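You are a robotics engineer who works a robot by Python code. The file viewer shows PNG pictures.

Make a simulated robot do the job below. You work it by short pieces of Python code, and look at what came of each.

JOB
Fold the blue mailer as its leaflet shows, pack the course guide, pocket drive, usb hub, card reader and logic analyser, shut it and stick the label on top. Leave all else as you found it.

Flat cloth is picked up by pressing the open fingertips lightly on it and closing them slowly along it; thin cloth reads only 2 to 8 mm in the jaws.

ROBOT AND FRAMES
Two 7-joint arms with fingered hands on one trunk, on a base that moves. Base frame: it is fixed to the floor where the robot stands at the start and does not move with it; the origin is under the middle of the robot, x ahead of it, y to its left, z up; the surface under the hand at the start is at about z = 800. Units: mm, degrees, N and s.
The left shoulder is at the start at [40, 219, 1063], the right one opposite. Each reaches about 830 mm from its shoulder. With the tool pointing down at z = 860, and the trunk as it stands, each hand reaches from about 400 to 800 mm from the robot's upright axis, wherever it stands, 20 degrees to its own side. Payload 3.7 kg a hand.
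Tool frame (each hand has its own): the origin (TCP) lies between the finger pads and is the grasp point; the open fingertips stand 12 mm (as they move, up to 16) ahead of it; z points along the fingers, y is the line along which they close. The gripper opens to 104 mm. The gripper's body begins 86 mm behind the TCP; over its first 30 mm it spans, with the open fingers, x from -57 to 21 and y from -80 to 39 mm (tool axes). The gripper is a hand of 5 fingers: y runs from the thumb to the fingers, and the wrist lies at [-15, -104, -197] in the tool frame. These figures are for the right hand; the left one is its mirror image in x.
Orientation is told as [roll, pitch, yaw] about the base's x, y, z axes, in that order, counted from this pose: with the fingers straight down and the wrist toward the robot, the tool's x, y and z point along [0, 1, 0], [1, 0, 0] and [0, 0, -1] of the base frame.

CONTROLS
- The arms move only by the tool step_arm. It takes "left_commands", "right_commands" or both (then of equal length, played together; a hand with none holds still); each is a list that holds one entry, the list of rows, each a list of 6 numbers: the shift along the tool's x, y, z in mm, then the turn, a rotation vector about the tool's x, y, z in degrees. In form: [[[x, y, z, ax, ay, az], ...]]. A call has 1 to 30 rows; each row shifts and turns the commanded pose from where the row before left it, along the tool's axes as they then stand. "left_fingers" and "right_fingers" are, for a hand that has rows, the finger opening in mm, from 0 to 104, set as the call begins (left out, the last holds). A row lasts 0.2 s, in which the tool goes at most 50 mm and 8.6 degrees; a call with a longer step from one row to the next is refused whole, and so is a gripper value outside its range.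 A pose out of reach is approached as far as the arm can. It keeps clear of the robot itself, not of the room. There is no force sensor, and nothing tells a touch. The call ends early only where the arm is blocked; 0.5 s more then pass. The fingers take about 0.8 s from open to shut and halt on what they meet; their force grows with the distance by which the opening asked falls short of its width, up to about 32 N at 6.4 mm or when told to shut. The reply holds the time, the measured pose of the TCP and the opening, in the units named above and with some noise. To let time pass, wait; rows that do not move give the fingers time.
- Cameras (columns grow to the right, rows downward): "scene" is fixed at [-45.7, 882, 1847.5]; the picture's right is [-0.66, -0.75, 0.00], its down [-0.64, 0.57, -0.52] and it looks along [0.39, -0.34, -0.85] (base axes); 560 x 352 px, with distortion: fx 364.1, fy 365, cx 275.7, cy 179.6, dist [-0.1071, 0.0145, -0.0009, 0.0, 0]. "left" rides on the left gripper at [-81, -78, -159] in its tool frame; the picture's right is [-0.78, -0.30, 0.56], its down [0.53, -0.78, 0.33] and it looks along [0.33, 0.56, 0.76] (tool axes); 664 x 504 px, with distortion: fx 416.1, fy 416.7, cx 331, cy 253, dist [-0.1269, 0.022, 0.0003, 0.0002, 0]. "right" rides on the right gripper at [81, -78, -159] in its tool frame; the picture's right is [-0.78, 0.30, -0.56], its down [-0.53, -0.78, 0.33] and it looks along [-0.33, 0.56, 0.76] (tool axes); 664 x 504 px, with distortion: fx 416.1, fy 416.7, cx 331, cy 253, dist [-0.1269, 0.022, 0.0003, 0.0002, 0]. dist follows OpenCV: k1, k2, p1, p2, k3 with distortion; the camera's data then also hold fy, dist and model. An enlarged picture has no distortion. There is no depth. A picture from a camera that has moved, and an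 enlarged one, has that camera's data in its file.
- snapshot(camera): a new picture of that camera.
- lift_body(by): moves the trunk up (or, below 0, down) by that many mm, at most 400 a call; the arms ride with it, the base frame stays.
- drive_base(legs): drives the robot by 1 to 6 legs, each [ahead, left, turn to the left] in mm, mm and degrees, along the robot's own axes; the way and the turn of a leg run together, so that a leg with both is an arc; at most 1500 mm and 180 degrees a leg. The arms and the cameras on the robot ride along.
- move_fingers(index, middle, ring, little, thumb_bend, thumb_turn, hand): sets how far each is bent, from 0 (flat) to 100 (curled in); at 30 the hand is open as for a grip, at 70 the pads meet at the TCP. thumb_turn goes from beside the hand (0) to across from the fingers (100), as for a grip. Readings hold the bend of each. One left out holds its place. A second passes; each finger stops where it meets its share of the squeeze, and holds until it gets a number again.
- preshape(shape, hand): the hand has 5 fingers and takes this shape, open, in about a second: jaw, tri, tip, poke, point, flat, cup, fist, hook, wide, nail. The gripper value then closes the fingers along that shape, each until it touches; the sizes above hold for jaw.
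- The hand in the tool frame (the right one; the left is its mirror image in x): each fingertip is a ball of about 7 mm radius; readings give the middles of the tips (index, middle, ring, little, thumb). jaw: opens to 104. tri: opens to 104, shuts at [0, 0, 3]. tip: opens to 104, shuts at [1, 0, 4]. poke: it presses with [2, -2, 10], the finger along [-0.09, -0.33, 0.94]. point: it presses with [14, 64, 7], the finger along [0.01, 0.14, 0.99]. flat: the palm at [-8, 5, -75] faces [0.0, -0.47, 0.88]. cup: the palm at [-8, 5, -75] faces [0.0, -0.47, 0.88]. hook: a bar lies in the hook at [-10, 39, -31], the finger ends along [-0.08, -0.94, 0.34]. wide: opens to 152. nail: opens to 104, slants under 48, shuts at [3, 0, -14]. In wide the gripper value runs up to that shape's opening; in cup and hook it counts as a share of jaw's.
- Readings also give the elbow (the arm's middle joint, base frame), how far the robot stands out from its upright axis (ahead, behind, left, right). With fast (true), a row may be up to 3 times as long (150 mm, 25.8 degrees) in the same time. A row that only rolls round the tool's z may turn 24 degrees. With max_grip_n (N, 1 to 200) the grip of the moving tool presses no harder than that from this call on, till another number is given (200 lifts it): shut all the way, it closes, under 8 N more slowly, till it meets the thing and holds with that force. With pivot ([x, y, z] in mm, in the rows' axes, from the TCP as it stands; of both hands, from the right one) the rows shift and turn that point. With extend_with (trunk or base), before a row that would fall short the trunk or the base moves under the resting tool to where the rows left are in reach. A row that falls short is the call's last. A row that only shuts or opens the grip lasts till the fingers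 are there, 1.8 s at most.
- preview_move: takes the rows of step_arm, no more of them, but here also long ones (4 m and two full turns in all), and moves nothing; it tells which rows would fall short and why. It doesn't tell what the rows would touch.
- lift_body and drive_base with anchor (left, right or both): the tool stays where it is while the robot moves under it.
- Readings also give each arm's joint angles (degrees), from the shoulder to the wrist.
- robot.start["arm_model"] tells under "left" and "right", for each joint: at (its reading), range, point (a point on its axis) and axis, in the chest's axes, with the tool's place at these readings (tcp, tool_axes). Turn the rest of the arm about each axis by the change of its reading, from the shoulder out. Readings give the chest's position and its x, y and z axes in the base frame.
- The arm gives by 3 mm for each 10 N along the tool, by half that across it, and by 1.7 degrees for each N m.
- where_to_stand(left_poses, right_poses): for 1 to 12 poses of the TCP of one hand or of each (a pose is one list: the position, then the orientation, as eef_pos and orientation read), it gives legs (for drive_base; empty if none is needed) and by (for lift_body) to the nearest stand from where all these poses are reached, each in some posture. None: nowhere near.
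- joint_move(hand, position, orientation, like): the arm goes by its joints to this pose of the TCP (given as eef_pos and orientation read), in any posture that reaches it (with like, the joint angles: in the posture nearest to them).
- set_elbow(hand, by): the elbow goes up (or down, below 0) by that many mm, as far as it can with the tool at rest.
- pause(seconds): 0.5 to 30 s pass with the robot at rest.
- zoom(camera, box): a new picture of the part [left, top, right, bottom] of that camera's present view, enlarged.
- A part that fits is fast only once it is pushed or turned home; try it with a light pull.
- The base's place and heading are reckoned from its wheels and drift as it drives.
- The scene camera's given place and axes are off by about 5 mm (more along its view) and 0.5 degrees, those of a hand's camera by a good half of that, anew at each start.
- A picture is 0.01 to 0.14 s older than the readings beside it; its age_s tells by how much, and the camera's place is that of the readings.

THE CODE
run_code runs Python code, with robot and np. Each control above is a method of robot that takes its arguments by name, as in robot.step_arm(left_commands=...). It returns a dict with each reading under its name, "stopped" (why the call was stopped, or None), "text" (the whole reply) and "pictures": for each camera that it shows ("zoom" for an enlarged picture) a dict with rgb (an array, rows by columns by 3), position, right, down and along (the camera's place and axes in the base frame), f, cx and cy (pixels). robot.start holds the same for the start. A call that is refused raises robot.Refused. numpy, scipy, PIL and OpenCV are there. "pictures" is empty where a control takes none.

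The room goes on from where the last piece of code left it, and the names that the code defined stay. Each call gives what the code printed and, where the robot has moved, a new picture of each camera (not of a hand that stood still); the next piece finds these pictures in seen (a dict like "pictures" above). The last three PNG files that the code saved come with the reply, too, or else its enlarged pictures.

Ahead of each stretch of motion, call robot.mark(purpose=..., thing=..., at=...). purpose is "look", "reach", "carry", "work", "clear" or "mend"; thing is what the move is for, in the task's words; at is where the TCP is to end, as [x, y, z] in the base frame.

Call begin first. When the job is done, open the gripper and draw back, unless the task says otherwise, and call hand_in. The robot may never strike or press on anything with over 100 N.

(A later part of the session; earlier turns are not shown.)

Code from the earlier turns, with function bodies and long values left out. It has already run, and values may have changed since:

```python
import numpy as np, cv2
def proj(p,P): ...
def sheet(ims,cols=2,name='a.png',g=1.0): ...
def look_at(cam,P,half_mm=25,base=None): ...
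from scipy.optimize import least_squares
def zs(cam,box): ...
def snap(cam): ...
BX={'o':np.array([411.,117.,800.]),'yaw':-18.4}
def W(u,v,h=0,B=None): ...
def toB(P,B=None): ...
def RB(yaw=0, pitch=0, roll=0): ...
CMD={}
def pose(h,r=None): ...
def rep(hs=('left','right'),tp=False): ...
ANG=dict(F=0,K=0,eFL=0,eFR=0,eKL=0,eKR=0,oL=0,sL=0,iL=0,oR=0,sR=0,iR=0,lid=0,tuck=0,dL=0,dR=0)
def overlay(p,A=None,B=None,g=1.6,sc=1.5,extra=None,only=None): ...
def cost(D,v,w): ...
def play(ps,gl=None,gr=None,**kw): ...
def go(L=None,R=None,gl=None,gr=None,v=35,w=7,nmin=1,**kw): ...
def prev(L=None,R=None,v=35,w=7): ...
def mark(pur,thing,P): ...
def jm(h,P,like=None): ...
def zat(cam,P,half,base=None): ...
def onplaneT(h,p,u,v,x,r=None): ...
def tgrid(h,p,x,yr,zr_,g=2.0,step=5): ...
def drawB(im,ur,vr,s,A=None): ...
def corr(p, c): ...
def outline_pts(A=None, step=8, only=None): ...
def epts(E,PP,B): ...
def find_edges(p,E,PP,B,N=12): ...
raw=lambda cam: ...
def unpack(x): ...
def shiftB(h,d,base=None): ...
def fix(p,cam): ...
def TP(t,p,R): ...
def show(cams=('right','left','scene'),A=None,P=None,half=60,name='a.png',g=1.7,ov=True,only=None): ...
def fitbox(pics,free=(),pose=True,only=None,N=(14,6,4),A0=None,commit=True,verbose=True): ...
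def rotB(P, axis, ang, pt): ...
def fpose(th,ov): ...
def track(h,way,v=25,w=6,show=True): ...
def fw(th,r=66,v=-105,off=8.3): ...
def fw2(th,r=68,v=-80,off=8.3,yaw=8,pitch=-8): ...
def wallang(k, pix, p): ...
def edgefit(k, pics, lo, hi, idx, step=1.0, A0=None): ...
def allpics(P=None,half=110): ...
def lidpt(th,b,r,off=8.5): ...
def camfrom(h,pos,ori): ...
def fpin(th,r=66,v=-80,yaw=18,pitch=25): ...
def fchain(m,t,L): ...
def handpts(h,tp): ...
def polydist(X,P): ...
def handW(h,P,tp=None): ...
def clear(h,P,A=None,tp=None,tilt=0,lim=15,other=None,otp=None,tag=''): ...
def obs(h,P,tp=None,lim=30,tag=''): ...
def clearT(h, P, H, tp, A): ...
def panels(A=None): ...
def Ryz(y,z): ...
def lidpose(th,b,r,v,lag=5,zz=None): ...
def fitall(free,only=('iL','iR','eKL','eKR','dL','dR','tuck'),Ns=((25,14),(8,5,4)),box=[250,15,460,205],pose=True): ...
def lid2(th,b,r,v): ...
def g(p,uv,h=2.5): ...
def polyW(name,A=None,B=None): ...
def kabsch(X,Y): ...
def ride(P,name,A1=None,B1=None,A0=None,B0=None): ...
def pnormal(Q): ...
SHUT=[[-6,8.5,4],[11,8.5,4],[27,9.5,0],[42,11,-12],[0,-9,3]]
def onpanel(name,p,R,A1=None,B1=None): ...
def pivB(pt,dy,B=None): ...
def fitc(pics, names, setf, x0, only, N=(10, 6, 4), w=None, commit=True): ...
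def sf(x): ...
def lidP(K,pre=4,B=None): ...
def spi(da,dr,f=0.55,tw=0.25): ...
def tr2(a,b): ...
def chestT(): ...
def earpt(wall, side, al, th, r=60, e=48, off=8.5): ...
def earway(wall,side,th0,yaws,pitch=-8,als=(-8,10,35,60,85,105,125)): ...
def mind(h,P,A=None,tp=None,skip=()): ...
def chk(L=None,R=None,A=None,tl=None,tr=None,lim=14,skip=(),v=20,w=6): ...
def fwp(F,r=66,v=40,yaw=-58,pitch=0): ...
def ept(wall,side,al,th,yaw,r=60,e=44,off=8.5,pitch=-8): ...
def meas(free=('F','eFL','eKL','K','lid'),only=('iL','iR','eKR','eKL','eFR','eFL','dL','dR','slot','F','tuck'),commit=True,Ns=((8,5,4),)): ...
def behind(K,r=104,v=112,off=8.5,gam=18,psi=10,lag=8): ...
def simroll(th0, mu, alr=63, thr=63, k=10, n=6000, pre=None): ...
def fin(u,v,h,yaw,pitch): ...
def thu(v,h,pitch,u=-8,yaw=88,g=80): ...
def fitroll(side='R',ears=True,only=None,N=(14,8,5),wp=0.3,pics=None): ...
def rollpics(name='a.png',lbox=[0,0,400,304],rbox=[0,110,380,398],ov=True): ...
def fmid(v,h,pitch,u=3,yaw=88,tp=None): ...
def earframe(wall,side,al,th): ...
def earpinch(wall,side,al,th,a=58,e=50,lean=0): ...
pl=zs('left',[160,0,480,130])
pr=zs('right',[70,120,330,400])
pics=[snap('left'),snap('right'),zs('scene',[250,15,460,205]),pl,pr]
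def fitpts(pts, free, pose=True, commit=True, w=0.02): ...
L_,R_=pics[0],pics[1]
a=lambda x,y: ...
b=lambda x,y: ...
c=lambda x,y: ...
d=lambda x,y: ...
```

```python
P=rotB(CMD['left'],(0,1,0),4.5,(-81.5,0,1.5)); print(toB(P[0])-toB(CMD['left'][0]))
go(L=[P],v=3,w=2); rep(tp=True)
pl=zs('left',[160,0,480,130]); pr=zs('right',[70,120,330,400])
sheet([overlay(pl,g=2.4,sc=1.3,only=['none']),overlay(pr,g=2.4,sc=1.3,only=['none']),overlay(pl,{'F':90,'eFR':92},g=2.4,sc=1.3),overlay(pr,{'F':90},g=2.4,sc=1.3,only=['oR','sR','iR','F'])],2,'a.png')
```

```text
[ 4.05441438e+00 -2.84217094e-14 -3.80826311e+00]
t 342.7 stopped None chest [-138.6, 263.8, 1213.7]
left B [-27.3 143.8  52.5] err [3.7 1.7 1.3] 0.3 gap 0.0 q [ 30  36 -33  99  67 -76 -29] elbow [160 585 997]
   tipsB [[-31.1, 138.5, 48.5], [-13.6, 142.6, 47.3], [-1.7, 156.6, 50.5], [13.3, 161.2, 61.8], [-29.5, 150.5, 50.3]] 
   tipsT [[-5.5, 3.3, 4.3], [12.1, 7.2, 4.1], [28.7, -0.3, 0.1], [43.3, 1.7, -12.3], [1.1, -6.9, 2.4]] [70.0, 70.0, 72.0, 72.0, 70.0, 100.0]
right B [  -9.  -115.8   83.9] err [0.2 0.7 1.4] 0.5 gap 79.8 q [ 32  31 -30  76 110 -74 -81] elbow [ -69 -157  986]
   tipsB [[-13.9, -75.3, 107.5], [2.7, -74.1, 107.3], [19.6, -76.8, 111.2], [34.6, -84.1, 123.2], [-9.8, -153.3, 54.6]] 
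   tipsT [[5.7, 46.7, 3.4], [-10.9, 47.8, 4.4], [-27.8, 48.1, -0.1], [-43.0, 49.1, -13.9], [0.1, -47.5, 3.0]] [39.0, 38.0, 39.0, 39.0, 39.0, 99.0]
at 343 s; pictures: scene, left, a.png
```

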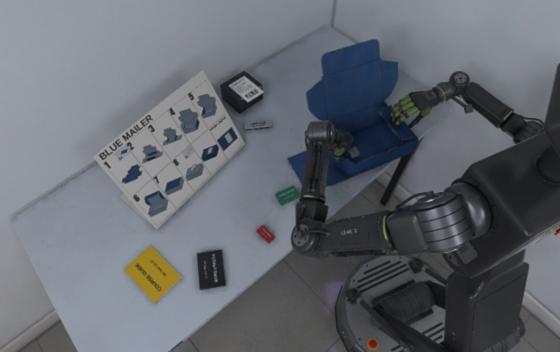

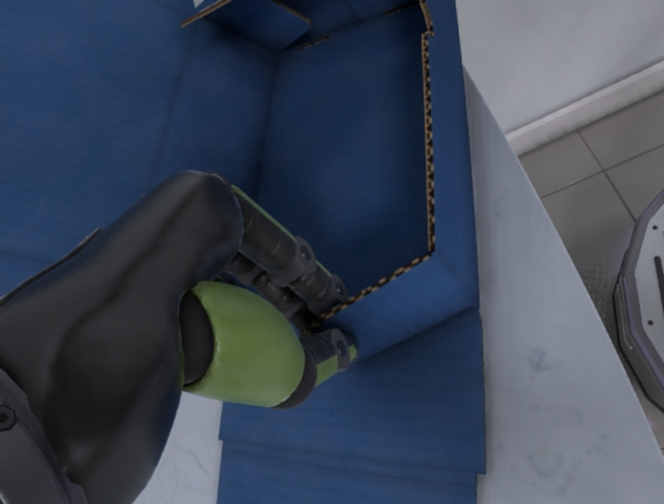

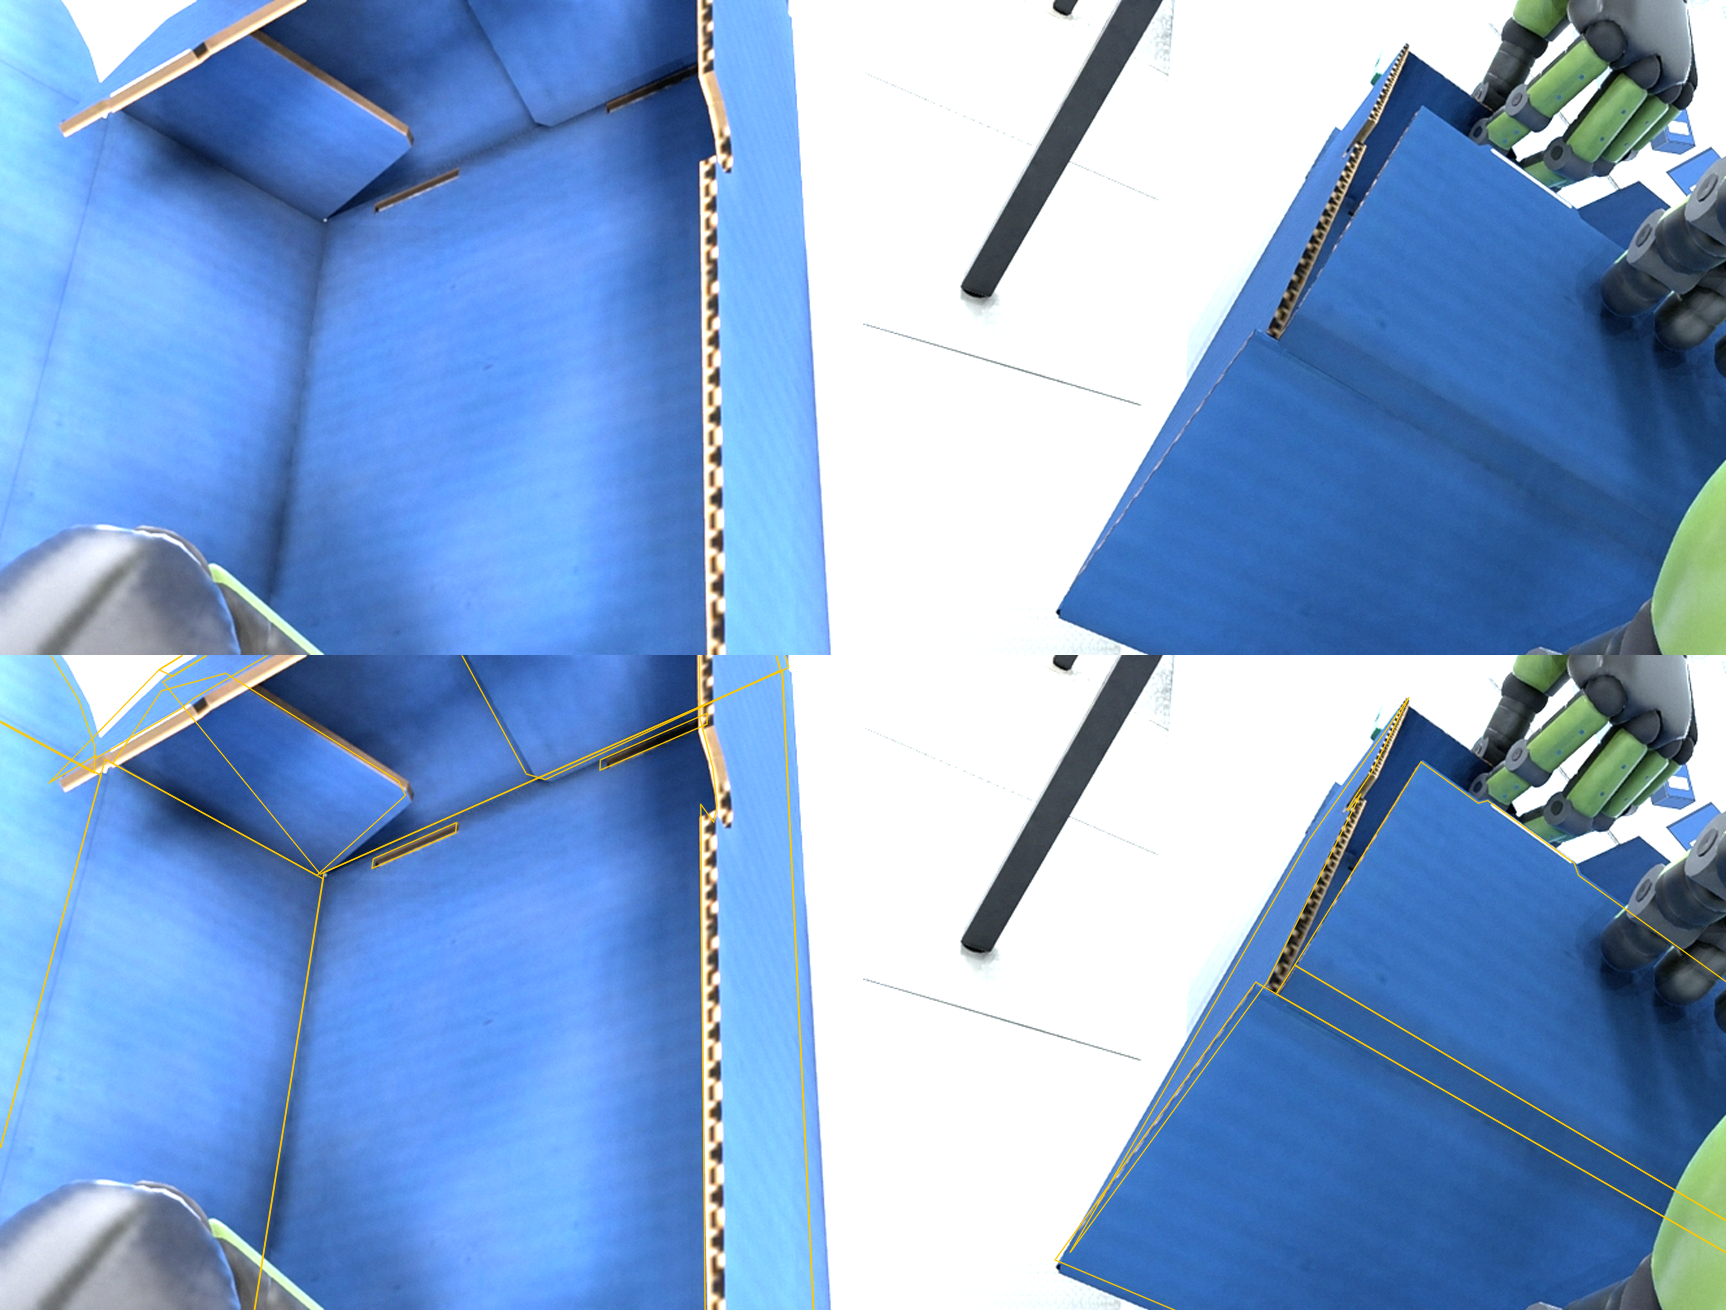

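```python
ANG.update(F=90,eFR=91)
go(gl=34,max_grip_n=200)
Lw=[shiftB('left',(-4,0,28)),shiftB('left',(0,-3,62))]
mark('clear','blue mailer (front left ear)',Lw[-1])
go(L=Lw,v=16); rep()
print(edgefit('F',[snap('left')],60,95,{'F':[1,7]})); show()
```

```text
t 345.3 stopped None chest [-138.7, 264.1, 1213.8]
left B [-28.4 140.4 111.8] err [ 2.6  1.3 -1.4] 0.2 gap 34.9 q [ 35  37 -31 104  70 -82 -23] elbow [ 180  583 1011]
right B [ -10.5 -114.9   83.4] err [-1.4  1.7  0.9] 0.1 gap 78.6 q [ 32  31 -30  76 110 -74 -81] elbow [ -69 -157  986]
F per camera [(82.0, 0.05)]
82.0
at 345 s; pictures: scene, left, a.png
```

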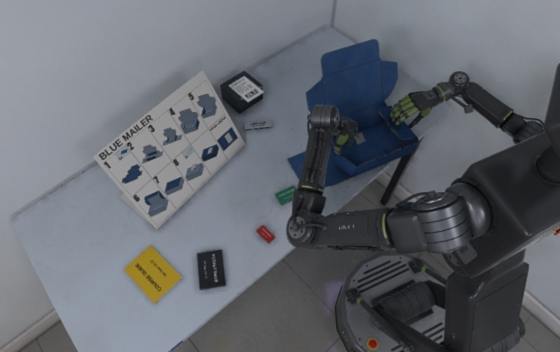

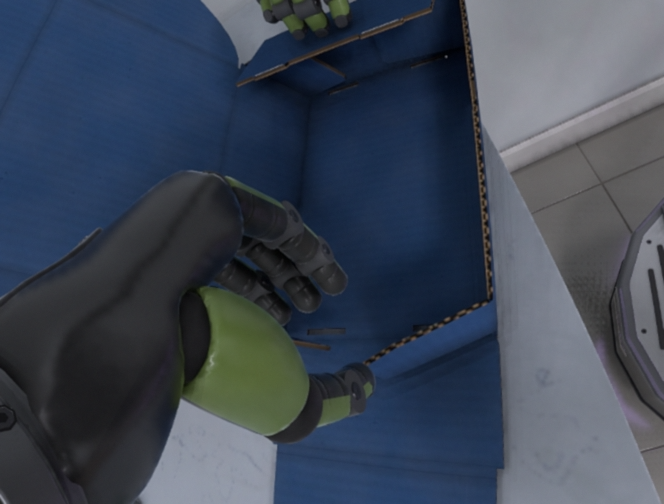

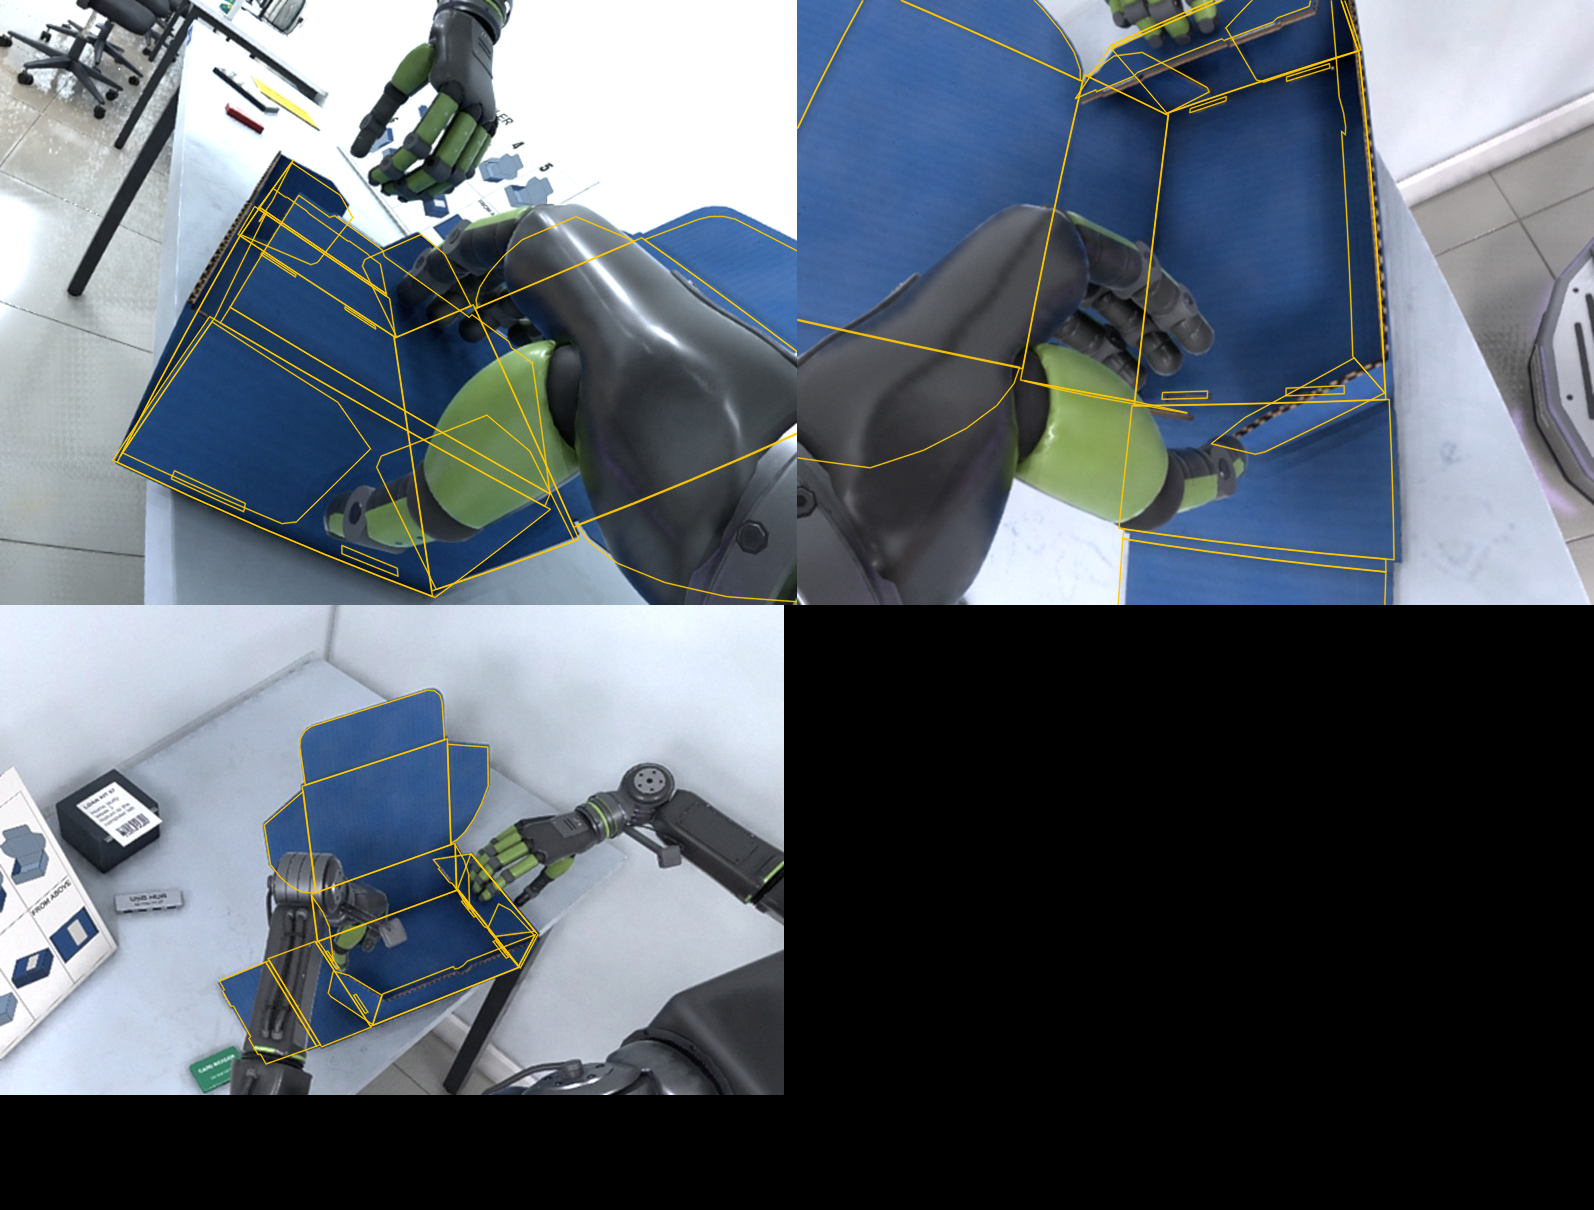

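```python
ANG.update(F=83)
pics=[snap('left'),snap('right'),zs('scene',[250,15,460,205])]
fitbox(pics,free=('K',),only=['iL','oL','dL','dR','tuck','slotRK','slotRF','slotLK'],N=(8,5,4)); print(BX)
pz=look_at('left',W(38,136,85),35,pics[0]); sheet([overlay(pz,g=2.2,sc=1.2,only=['none']),overlay(pz,g=2.2,sc=1.2)],2,'a.png')
J34=[[-6,24,4],[11,24,4],[27.5,25,0],[42.5,26.5,-12],[0,-24.5,3.3]]
K0=ANG['K']
for e in (100,52): clear('left',earpinch(1,1,79,K0,a=62,e=e,lean=-20),tp=J34,lim=20)
for th in (K0,77,91): P=earpinch(1,1,79,th,a=62,e=52,lean=-20); clear('left',P,{'K':th},tp=SHUT,other=pose('right'),lim=20); obs('left',P,SHUT)
```

```text
fit [9, 23, 86] rms 1.66 shiftB [ 0.7 -2.4] dyaw 1.1 {'K': np.float64(64.1)}
{'o': array([319.81500692, 119.99901659, 801.7       ]), 'yaw': np.float64(-16.71308034650583)}
 left [71, 135, 122] 
 left [50, 135, 78] eKL:indextip 16
 left [50, 135, 78] eKL:indextip 0
    q [62, 27, -60, 55, 103, -84, -78] e 0 elb [254, 500, 1086] 
 left [33, 135, 69] eKL:indextip 0
    q [53, 36, -56, 77, 95, -72, -76] e 0 elb [229, 554, 1064] 
 left [19, 135, 56] eKL:indextip 0
    q [42, 42, -51, 92, 84, -61, -76] e 0 elb [195, 594, 1041]
at 345 s; pictures: a.png
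```

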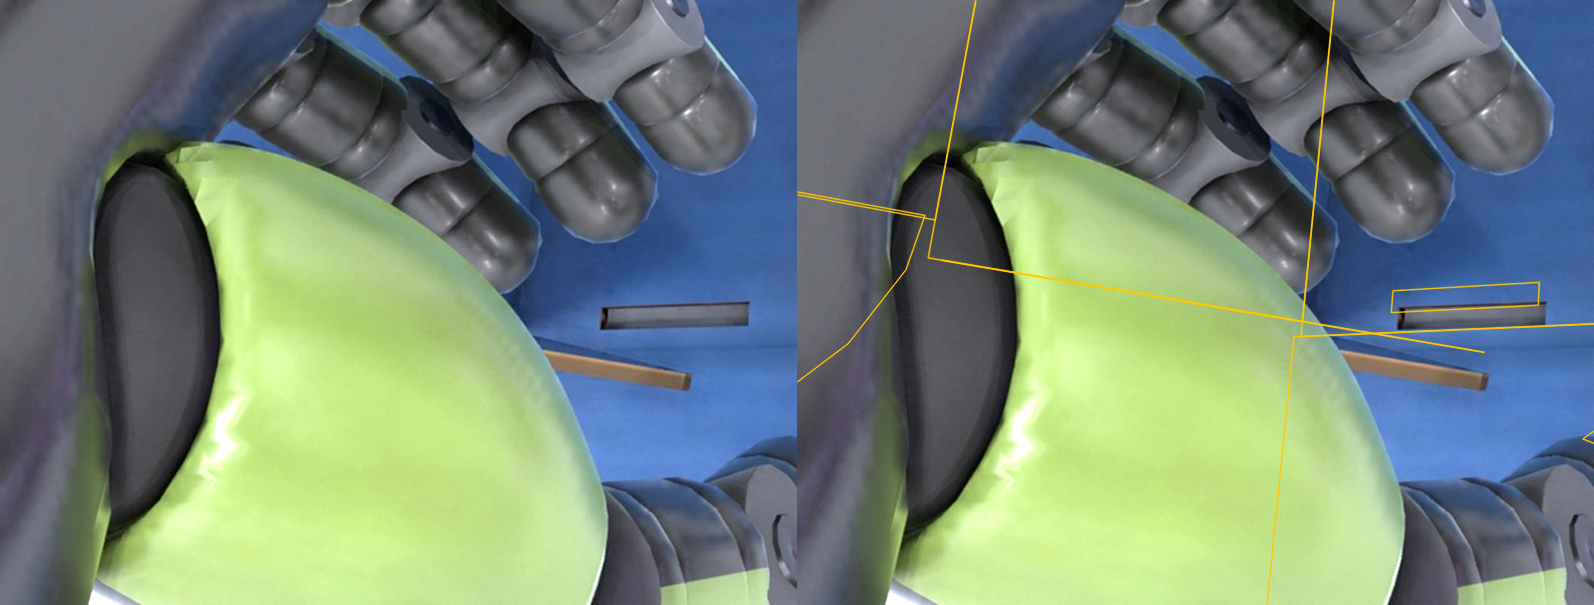

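```python
BX.update({'o':np.array([319.6,122.6,801.7]),'yaw':-17.7}); ANG.update(K=63.5,eKL=77.5)
Lw=[earpinch(1,1,77.5,63.5,a=66,e=98,lean=-20),earpinch(1,1,77.5,63.5,a=62,e=52,lean=-20)]
mark('reach','blue mailer (back left ear)',Lw[-1])
go(L=Lw,v=18); go(gl=0,max_grip_n=22); rep(('left',),tp=True)
way=[earpinch(1,1,77.5,th,a=62,e=52-d,lean=-20) for th,d in ((73,.5),(82,1),(93,1.5))]
mark('work','blue mailer (back wall upright)',way[-1])
go(L=way,v=7,w=4); rep(tp=True)
ANG.update(K=89,eKR=92)
show()
```

```text
t 349.4 stopped None chest [-138.1, 262.4, 1214.7]
left B [ 52.9 136.9  77. ] err [ 1.9  0.7 -1.5] 0.2 gap 2.0 q [ 56  20 -38  50  84 -96 -82] elbow [ 242  468 1060]
   tipsB [[46.1, 135.4, 74.8], [62.1, 130.2, 72.5], [79.5, 125.6, 73.9], [94.3, 124.9, 84.8], [54.4, 148.1, 73.0]] 
   tipsT [[-6.1, 2.5, 3.1], [10.8, 4.2, 3.9], [28.5, 5.5, 0.7], [42.0, 4.4, -11.8], [-0.4, -11.7, 2.9]] [71.0, 71.0, 71.0, 71.0, 66.0, 100.0]
t 351.7 stopped None chest [-140.4, 263.5, 1214.5]
left B [ 20.7 137.2  53.3] err [3.6 1.  1.3] 0.4 gap 0.0 q [ 32  34 -32  92  74 -73 -82] elbow [167 575 996]
   tipsB [[15.8, 134.3, 47.0], [33.0, 131.9, 54.0], [43.8, 129.8, 63.3], [54.4, 128.0, 81.1], [24.5, 145.5, 52.0]] 
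   tipsT [[-6.3, 3.9, 4.1], [12.4, 2.5, 4.5], [26.2, 2.2, 0.2], [43.0, 1.7, -12.0], [1.3, -8.9, 2.0]] [71.0, 71.0, 71.0, 72.0, 68.0, 100.0]
right B [ -10.2 -115.3   83.2] err [-1.1  1.3  0.7] 0.3 gap 79.1 q [ 32  31 -30  76 110 -74 -81] elbow [ -69 -155  990]
   tipsB [[-15.1, -74.6, 106.6], [1.8, -74.6, 106.2], [18.4, -76.2, 110.4], [33.4, -83.4, 122.4], [-11.1, -152.9, 54.0]] 
   tipsT [[5.7, 46.7, 3.4], [-11.2, 46.8, 4.0], [-27.8, 48.1, -0.1], [-43.0, 49.1, -13.9], [0.1, -47.5, 3.0]] [39.0, 39.0, 39.0, 39.0, 39.0, 99.0]
at 352 s; pictures: scene, left, a.png
```

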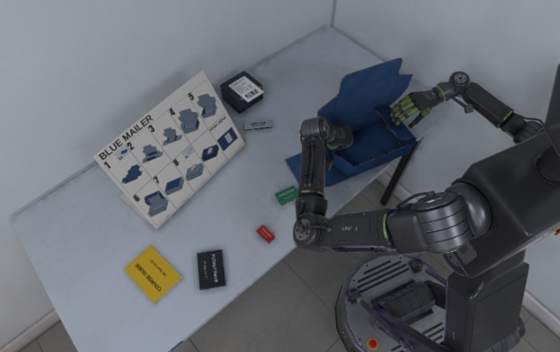

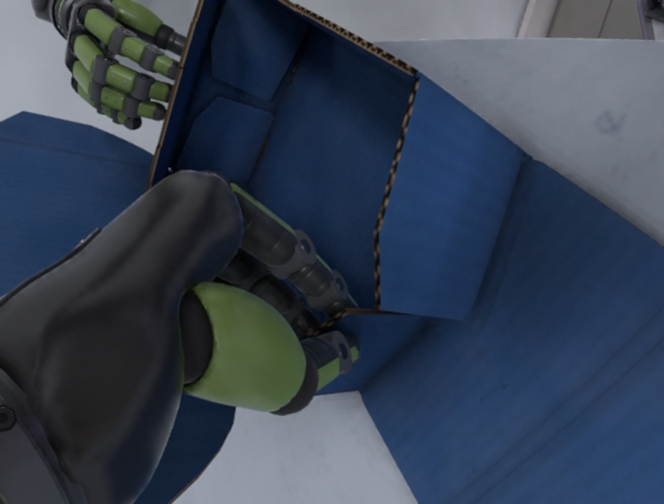

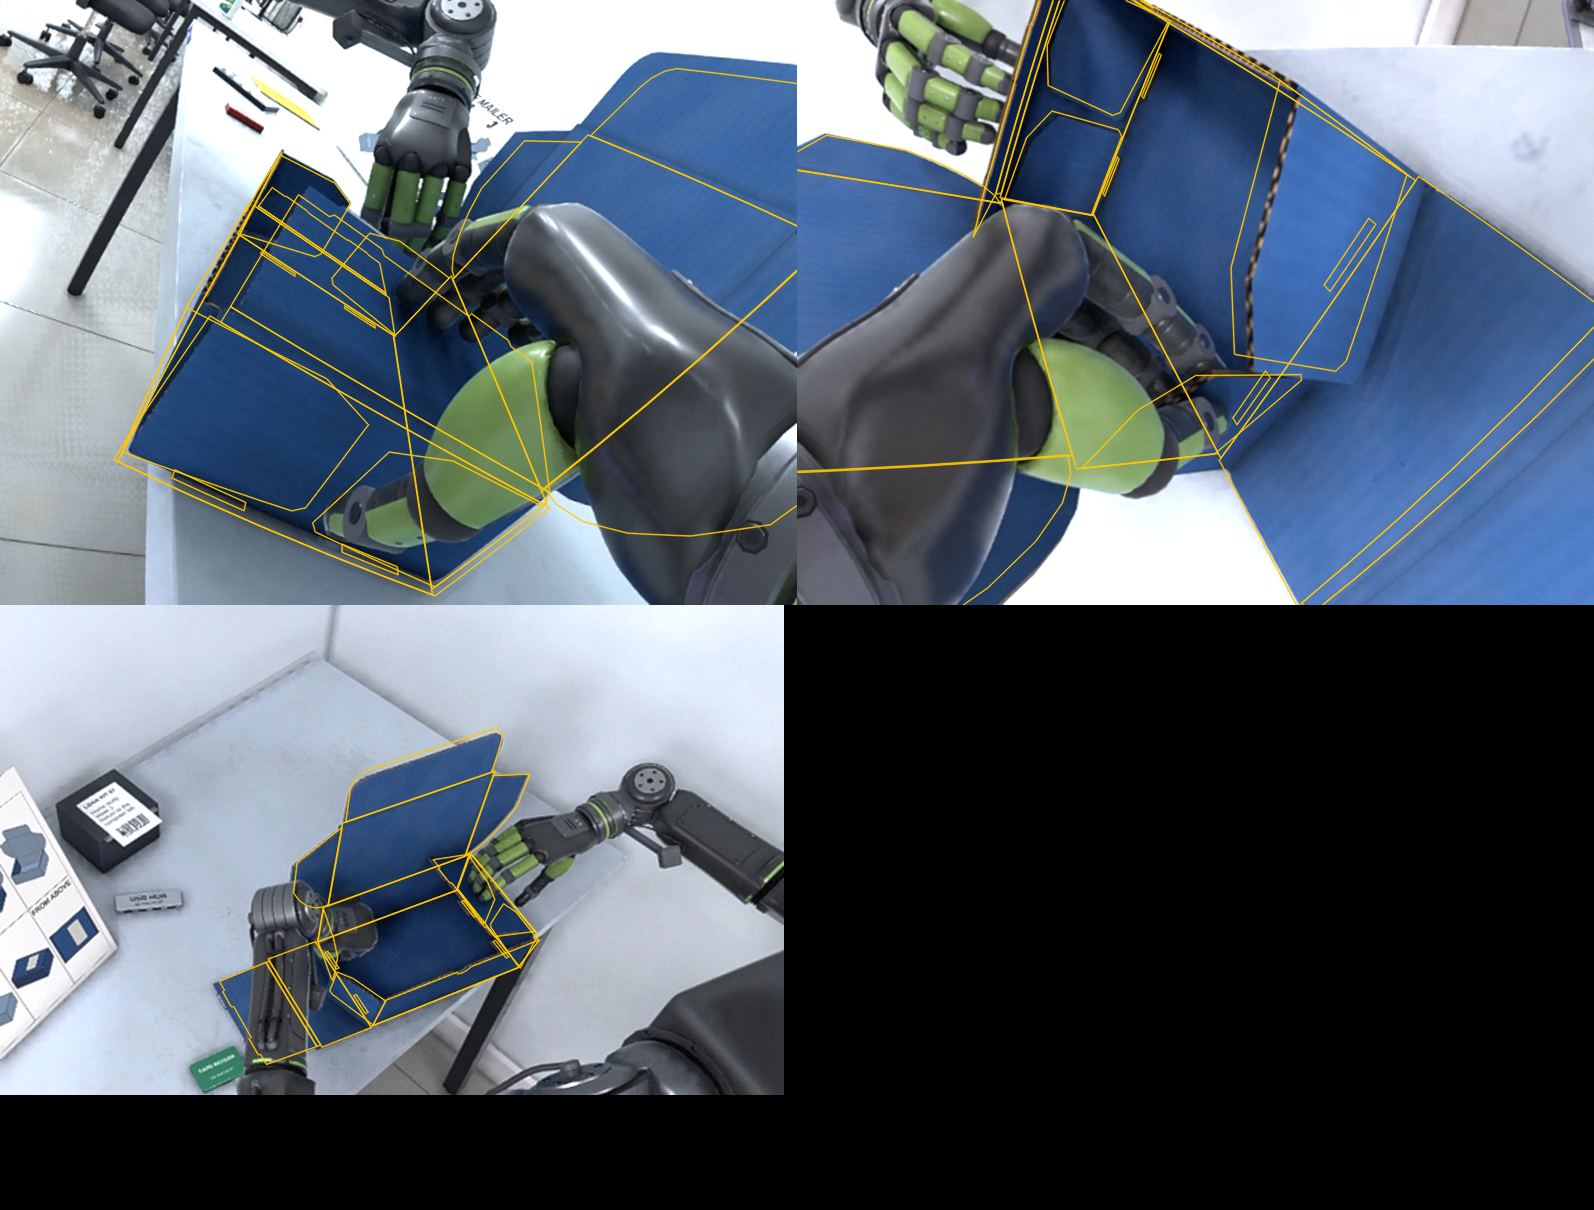

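```python
BX['o']=W(0.5,5,0)
pics=[snap('left'),snap('right'),zs('scene',[250,15,460,205])]
fitbox(pics,free=('K','lid'),only=['iL','oL','dL','dR','tuck'],N=(10,6,4)); print(BX)
pl=zs('left',[130,0,390,200]); pr=zs('right',[70,120,330,400])
sheet([overlay(pl,g=2.6,sc=1.2,only=['none']),overlay(pr,g=2.4,sc=1.2,only=['none']),overlay(pl,g=2.6,sc=1.2),overlay(pr,g=2.4,sc=1.2,only=['oR','sR','iR','F'])],2,'a.png')
```

```text
fit [19, 47, 77] rms 0.99 shiftB [-0.9  3.1] dyaw 0.69 {'K': np.float64(89.3), 'lid': np.float64(2.8)}
{'o': array([321.70653617, 130.45109916, 801.7       ]), 'yaw': np.float64(-17.00957952656053)}
at 352 s; pictures: a.png
```

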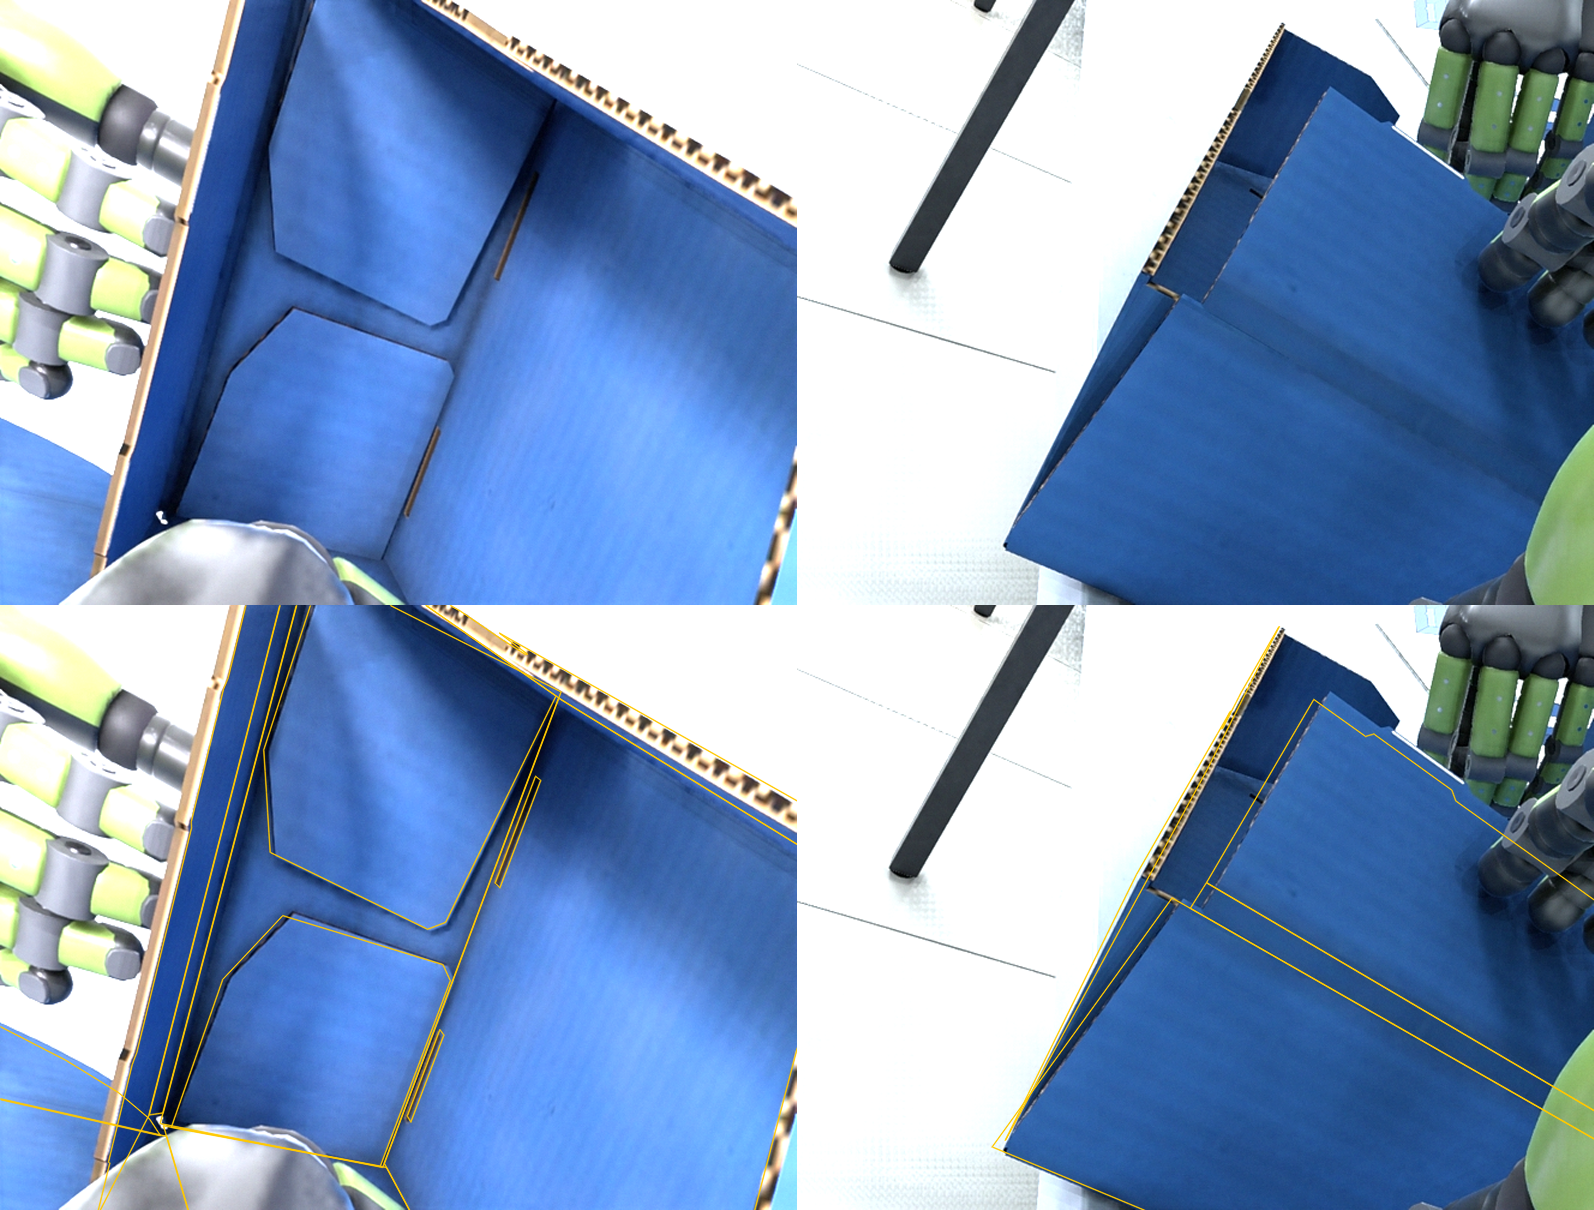

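```python
BX['o']=W(1.2,-1,0); BX['yaw']=-17.3; ANG.update(K=89.5,lid=2,oR=89,sR=33,iR=33,eFR=91,eKR=91)
def rollpt(b,s=55,side=-1):
    B=np.radians(b); v=-125.6+5.9*np.sin(B/2)+s*np.sin(B)-8.5*np.cos(B); h=80.4+5.9*np.cos(B/2)+s*np.cos(B)+8.5*np.sin(B); return np.array([v,h])
def rollP(b,ht,s=55,u=-6,side=-1,vt=-134.8,yaw=90):
    # hand pose and opening with the thumb on the outer wall and the fingers on the inner wall
    f=rollpt(b,s); t=np.array([vt,ht]); d=f-t; m=(f+t)/2; pitch=np.degrees(np.arctan2(d[1],d[0]))
    return TP((0,0,3.6),(u,-side*m[0],m[1]),RB(-side*yaw,pitch)),np.linalg.norm(d)-14.5
def JG(g,side=-1):
    J=np.array([[-6,g/2+7,4],[11,g/2+7,4],[27.5,g/2+8,0],[43,g/2+9,-13],[0,-g/2-7.5,3.3]]); return J*[side,1,1]
for b,ht in ((92,28),(92,52),(115,52),(140,48),(160,38),(178,28)):
    P,g=rollP(b,ht); print(round(g),end=' '); clear('right',P,{'oR':90,'sR':b/2,'iR':b/2},tp=JG(g),other=pose('left'),tag=b,lim=10); obs('right',P,JG(g))
P1,g=rollP(94,27,s=56); print(g)
mark('work','blue mailer (roll the right inner wall)',P1)
go(R=[fmid(-76,104,38,u=4,yaw=89),P1],v=7,w=3); rep(tp=True)
ANG.update(oR=90,sR=46,iR=46); rollpics(lbox=[100,0,400,228])
```

```text
79 92 right [-6, -103, 62] eFR:thumbtip 6; eKR:thumbtip 9; oR:thumbtip 1; iR:indextip -0
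    q [30, 21, -21, 64, 108, -83, -91] e 0 elb [-48, -112, 966] 
65 92 right [-6, -102, 75] eFR:thumbtip 6; eKR:thumbtip 9; oR:thumbtip 1; iR:middletip -0
    q [35, 27, -31, 75, 102, -75, -78] e 0 elb [-48, -143, 987] 
55 115 right [-6, -102, 64] eFR:thumbtip 6; eKR:thumbtip 9; oR:thumbtip 1; iR:middletip -0
    q [44, 32, -48, 81, 95, -69, -65] e 0 elb [-30, -169, 1024] 
42 140 right [-6, -106, 50] eFR:thumbtip 6; eKR:thumbtip 9; oR:thumbtip 1; iR:indextip -0
    q [55, 32, -65, 83, 87, -68, -53] e 0 elb [-1, -177, 1060] 
28 160 right [-6, -113, 39] eFR:thumbtip 5; eKR:thumbtip 9; oR:thumbtip 1; iR:indextip -0
    q [57, 31, -69, 82, 84, -68, -50] e 0 elb [6, -175, 1066] 
11 178 right [-6, -122, 31] eFR:indextip 3; eKR:middletip 3; oR:thumbtip 1; iR:indextip -0
    q [54, 32, -66, 81, 85, -68, -54] e 0 elb [-5, -177, 1057] 
78.98585397604478
t 353.2 stopped None chest [-140.3, 263.4, 1214.5]
left B [ 19.1 129.8  55.2] err [2.  0.9 3.2] 0.4 gap 0.1 q [ 32  34 -32  92  74 -72 -82] elbow [167 575 996]
   tipsB [[14.2, 127.0, 48.9], [27.3, 124.6, 54.1], [42.2, 122.3, 65.2], [52.7, 120.3, 83.0], [23.0, 138.1, 53.9]] 
   tipsT [[-6.3, 3.9, 4.1], [8.0, 3.3, 4.6], [26.2, 2.2, 0.2], [43.0, 1.7, -12.0], [1.3, -8.9, 2.0]] [71.0, 71.0, 71.0, 72.0, 68.0, 100.0]
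right B [  -6.7 -102.2   60.2] err [-0.7  0.  -0.5] 0.2 gap 79.7 q [ 32  25 -28  66 114 -78 -91] elbow [ -56 -130  974]
   tipsB [[-12.8, -64.4, 87.9], [4.7, -64.5, 88.2], [21.3, -66.3, 92.1], [36.5, -74.8, 103.1], [-7.0, -135.7, 26.5]] 
   tipsT [[6.3, 46.6, 4.2], [-11.2, 46.8, 4.0], [-27.8, 48.1, -0.1], [-43.0, 49.1, -13.9], [0.1, -47.5, 3.0]] [39.0, 39.0, 39.0, 39.0, 39.0, 99.0]
at 353 s; pictures: scene, right, a.png
```

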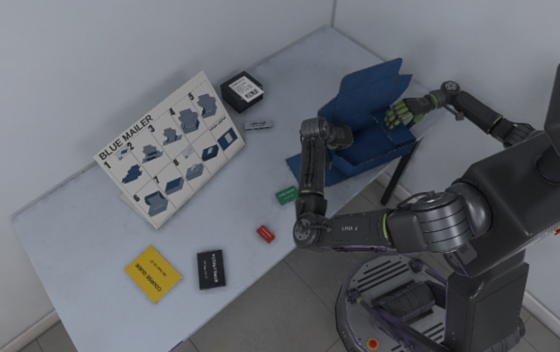

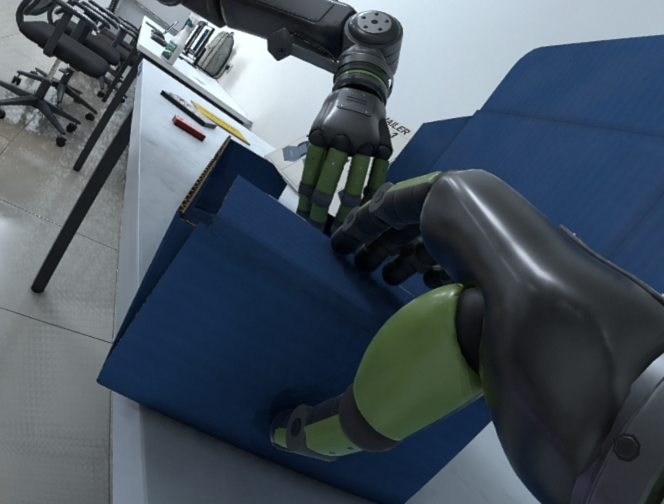

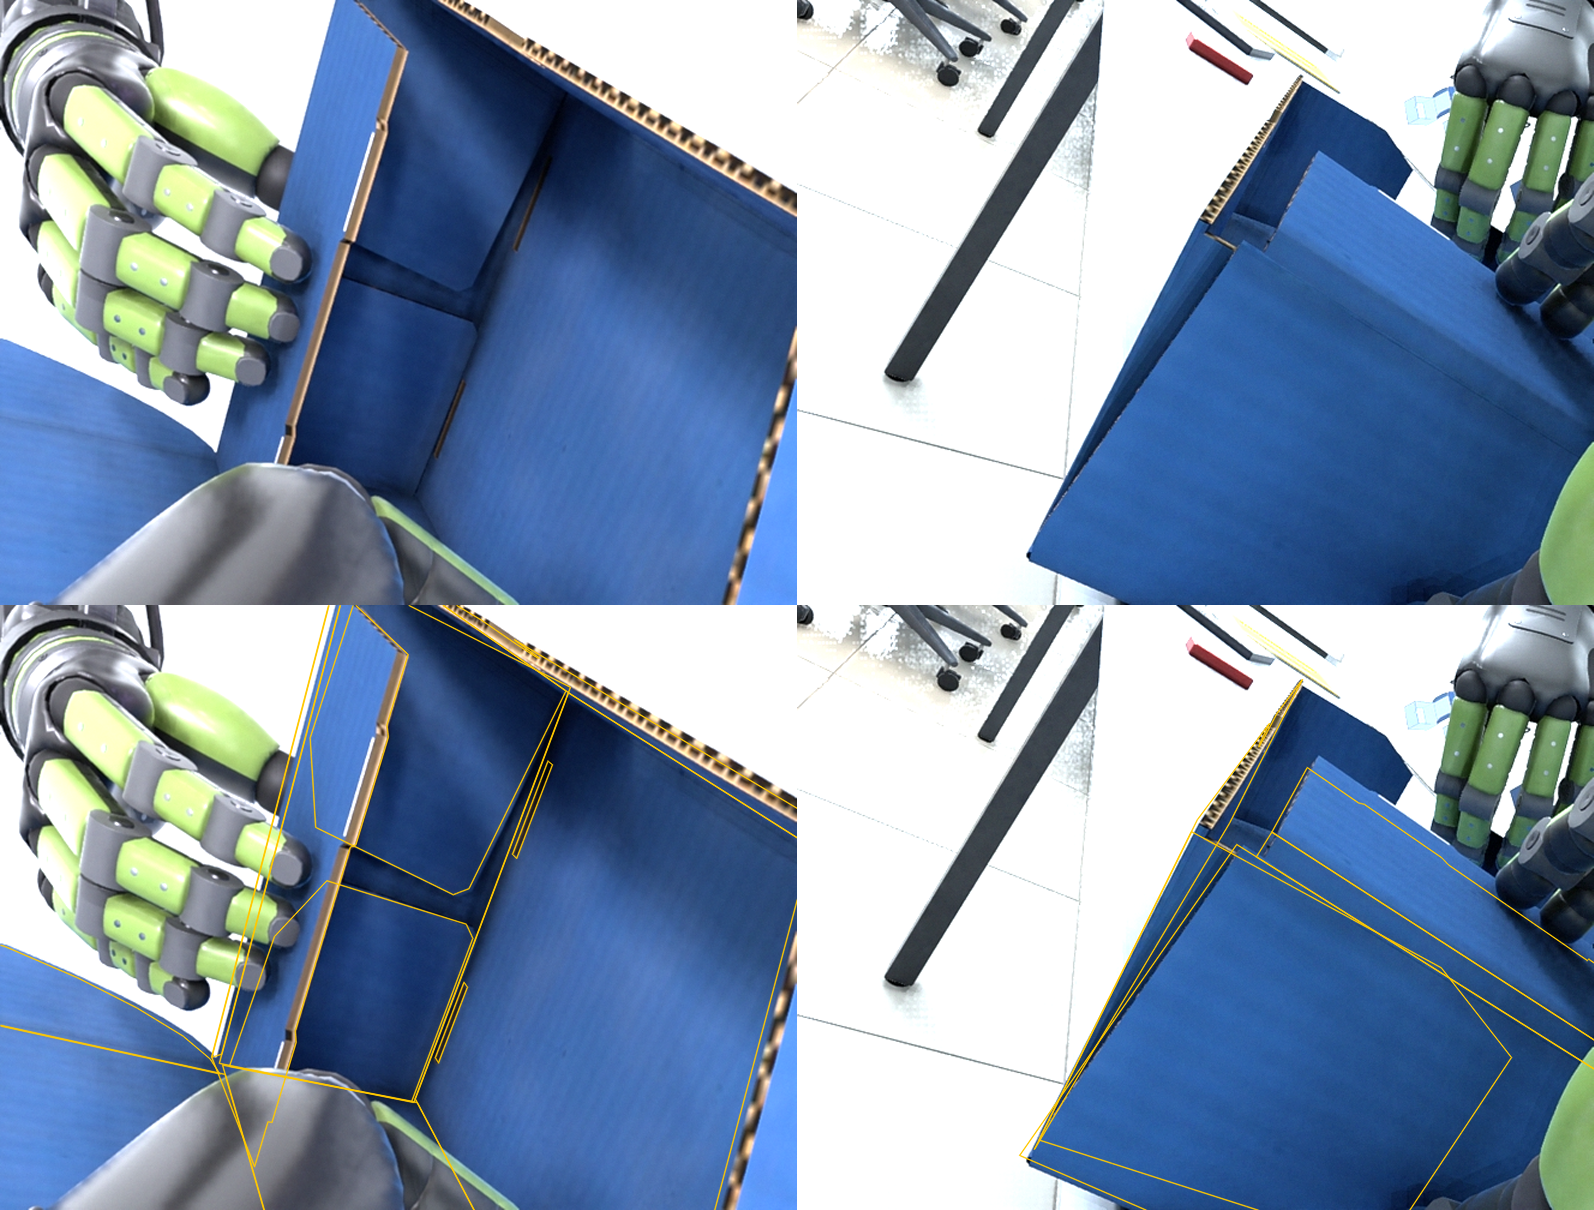

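```python
import inspect
rollpics()
```

```text
at 353 s; pictures: a.png
```

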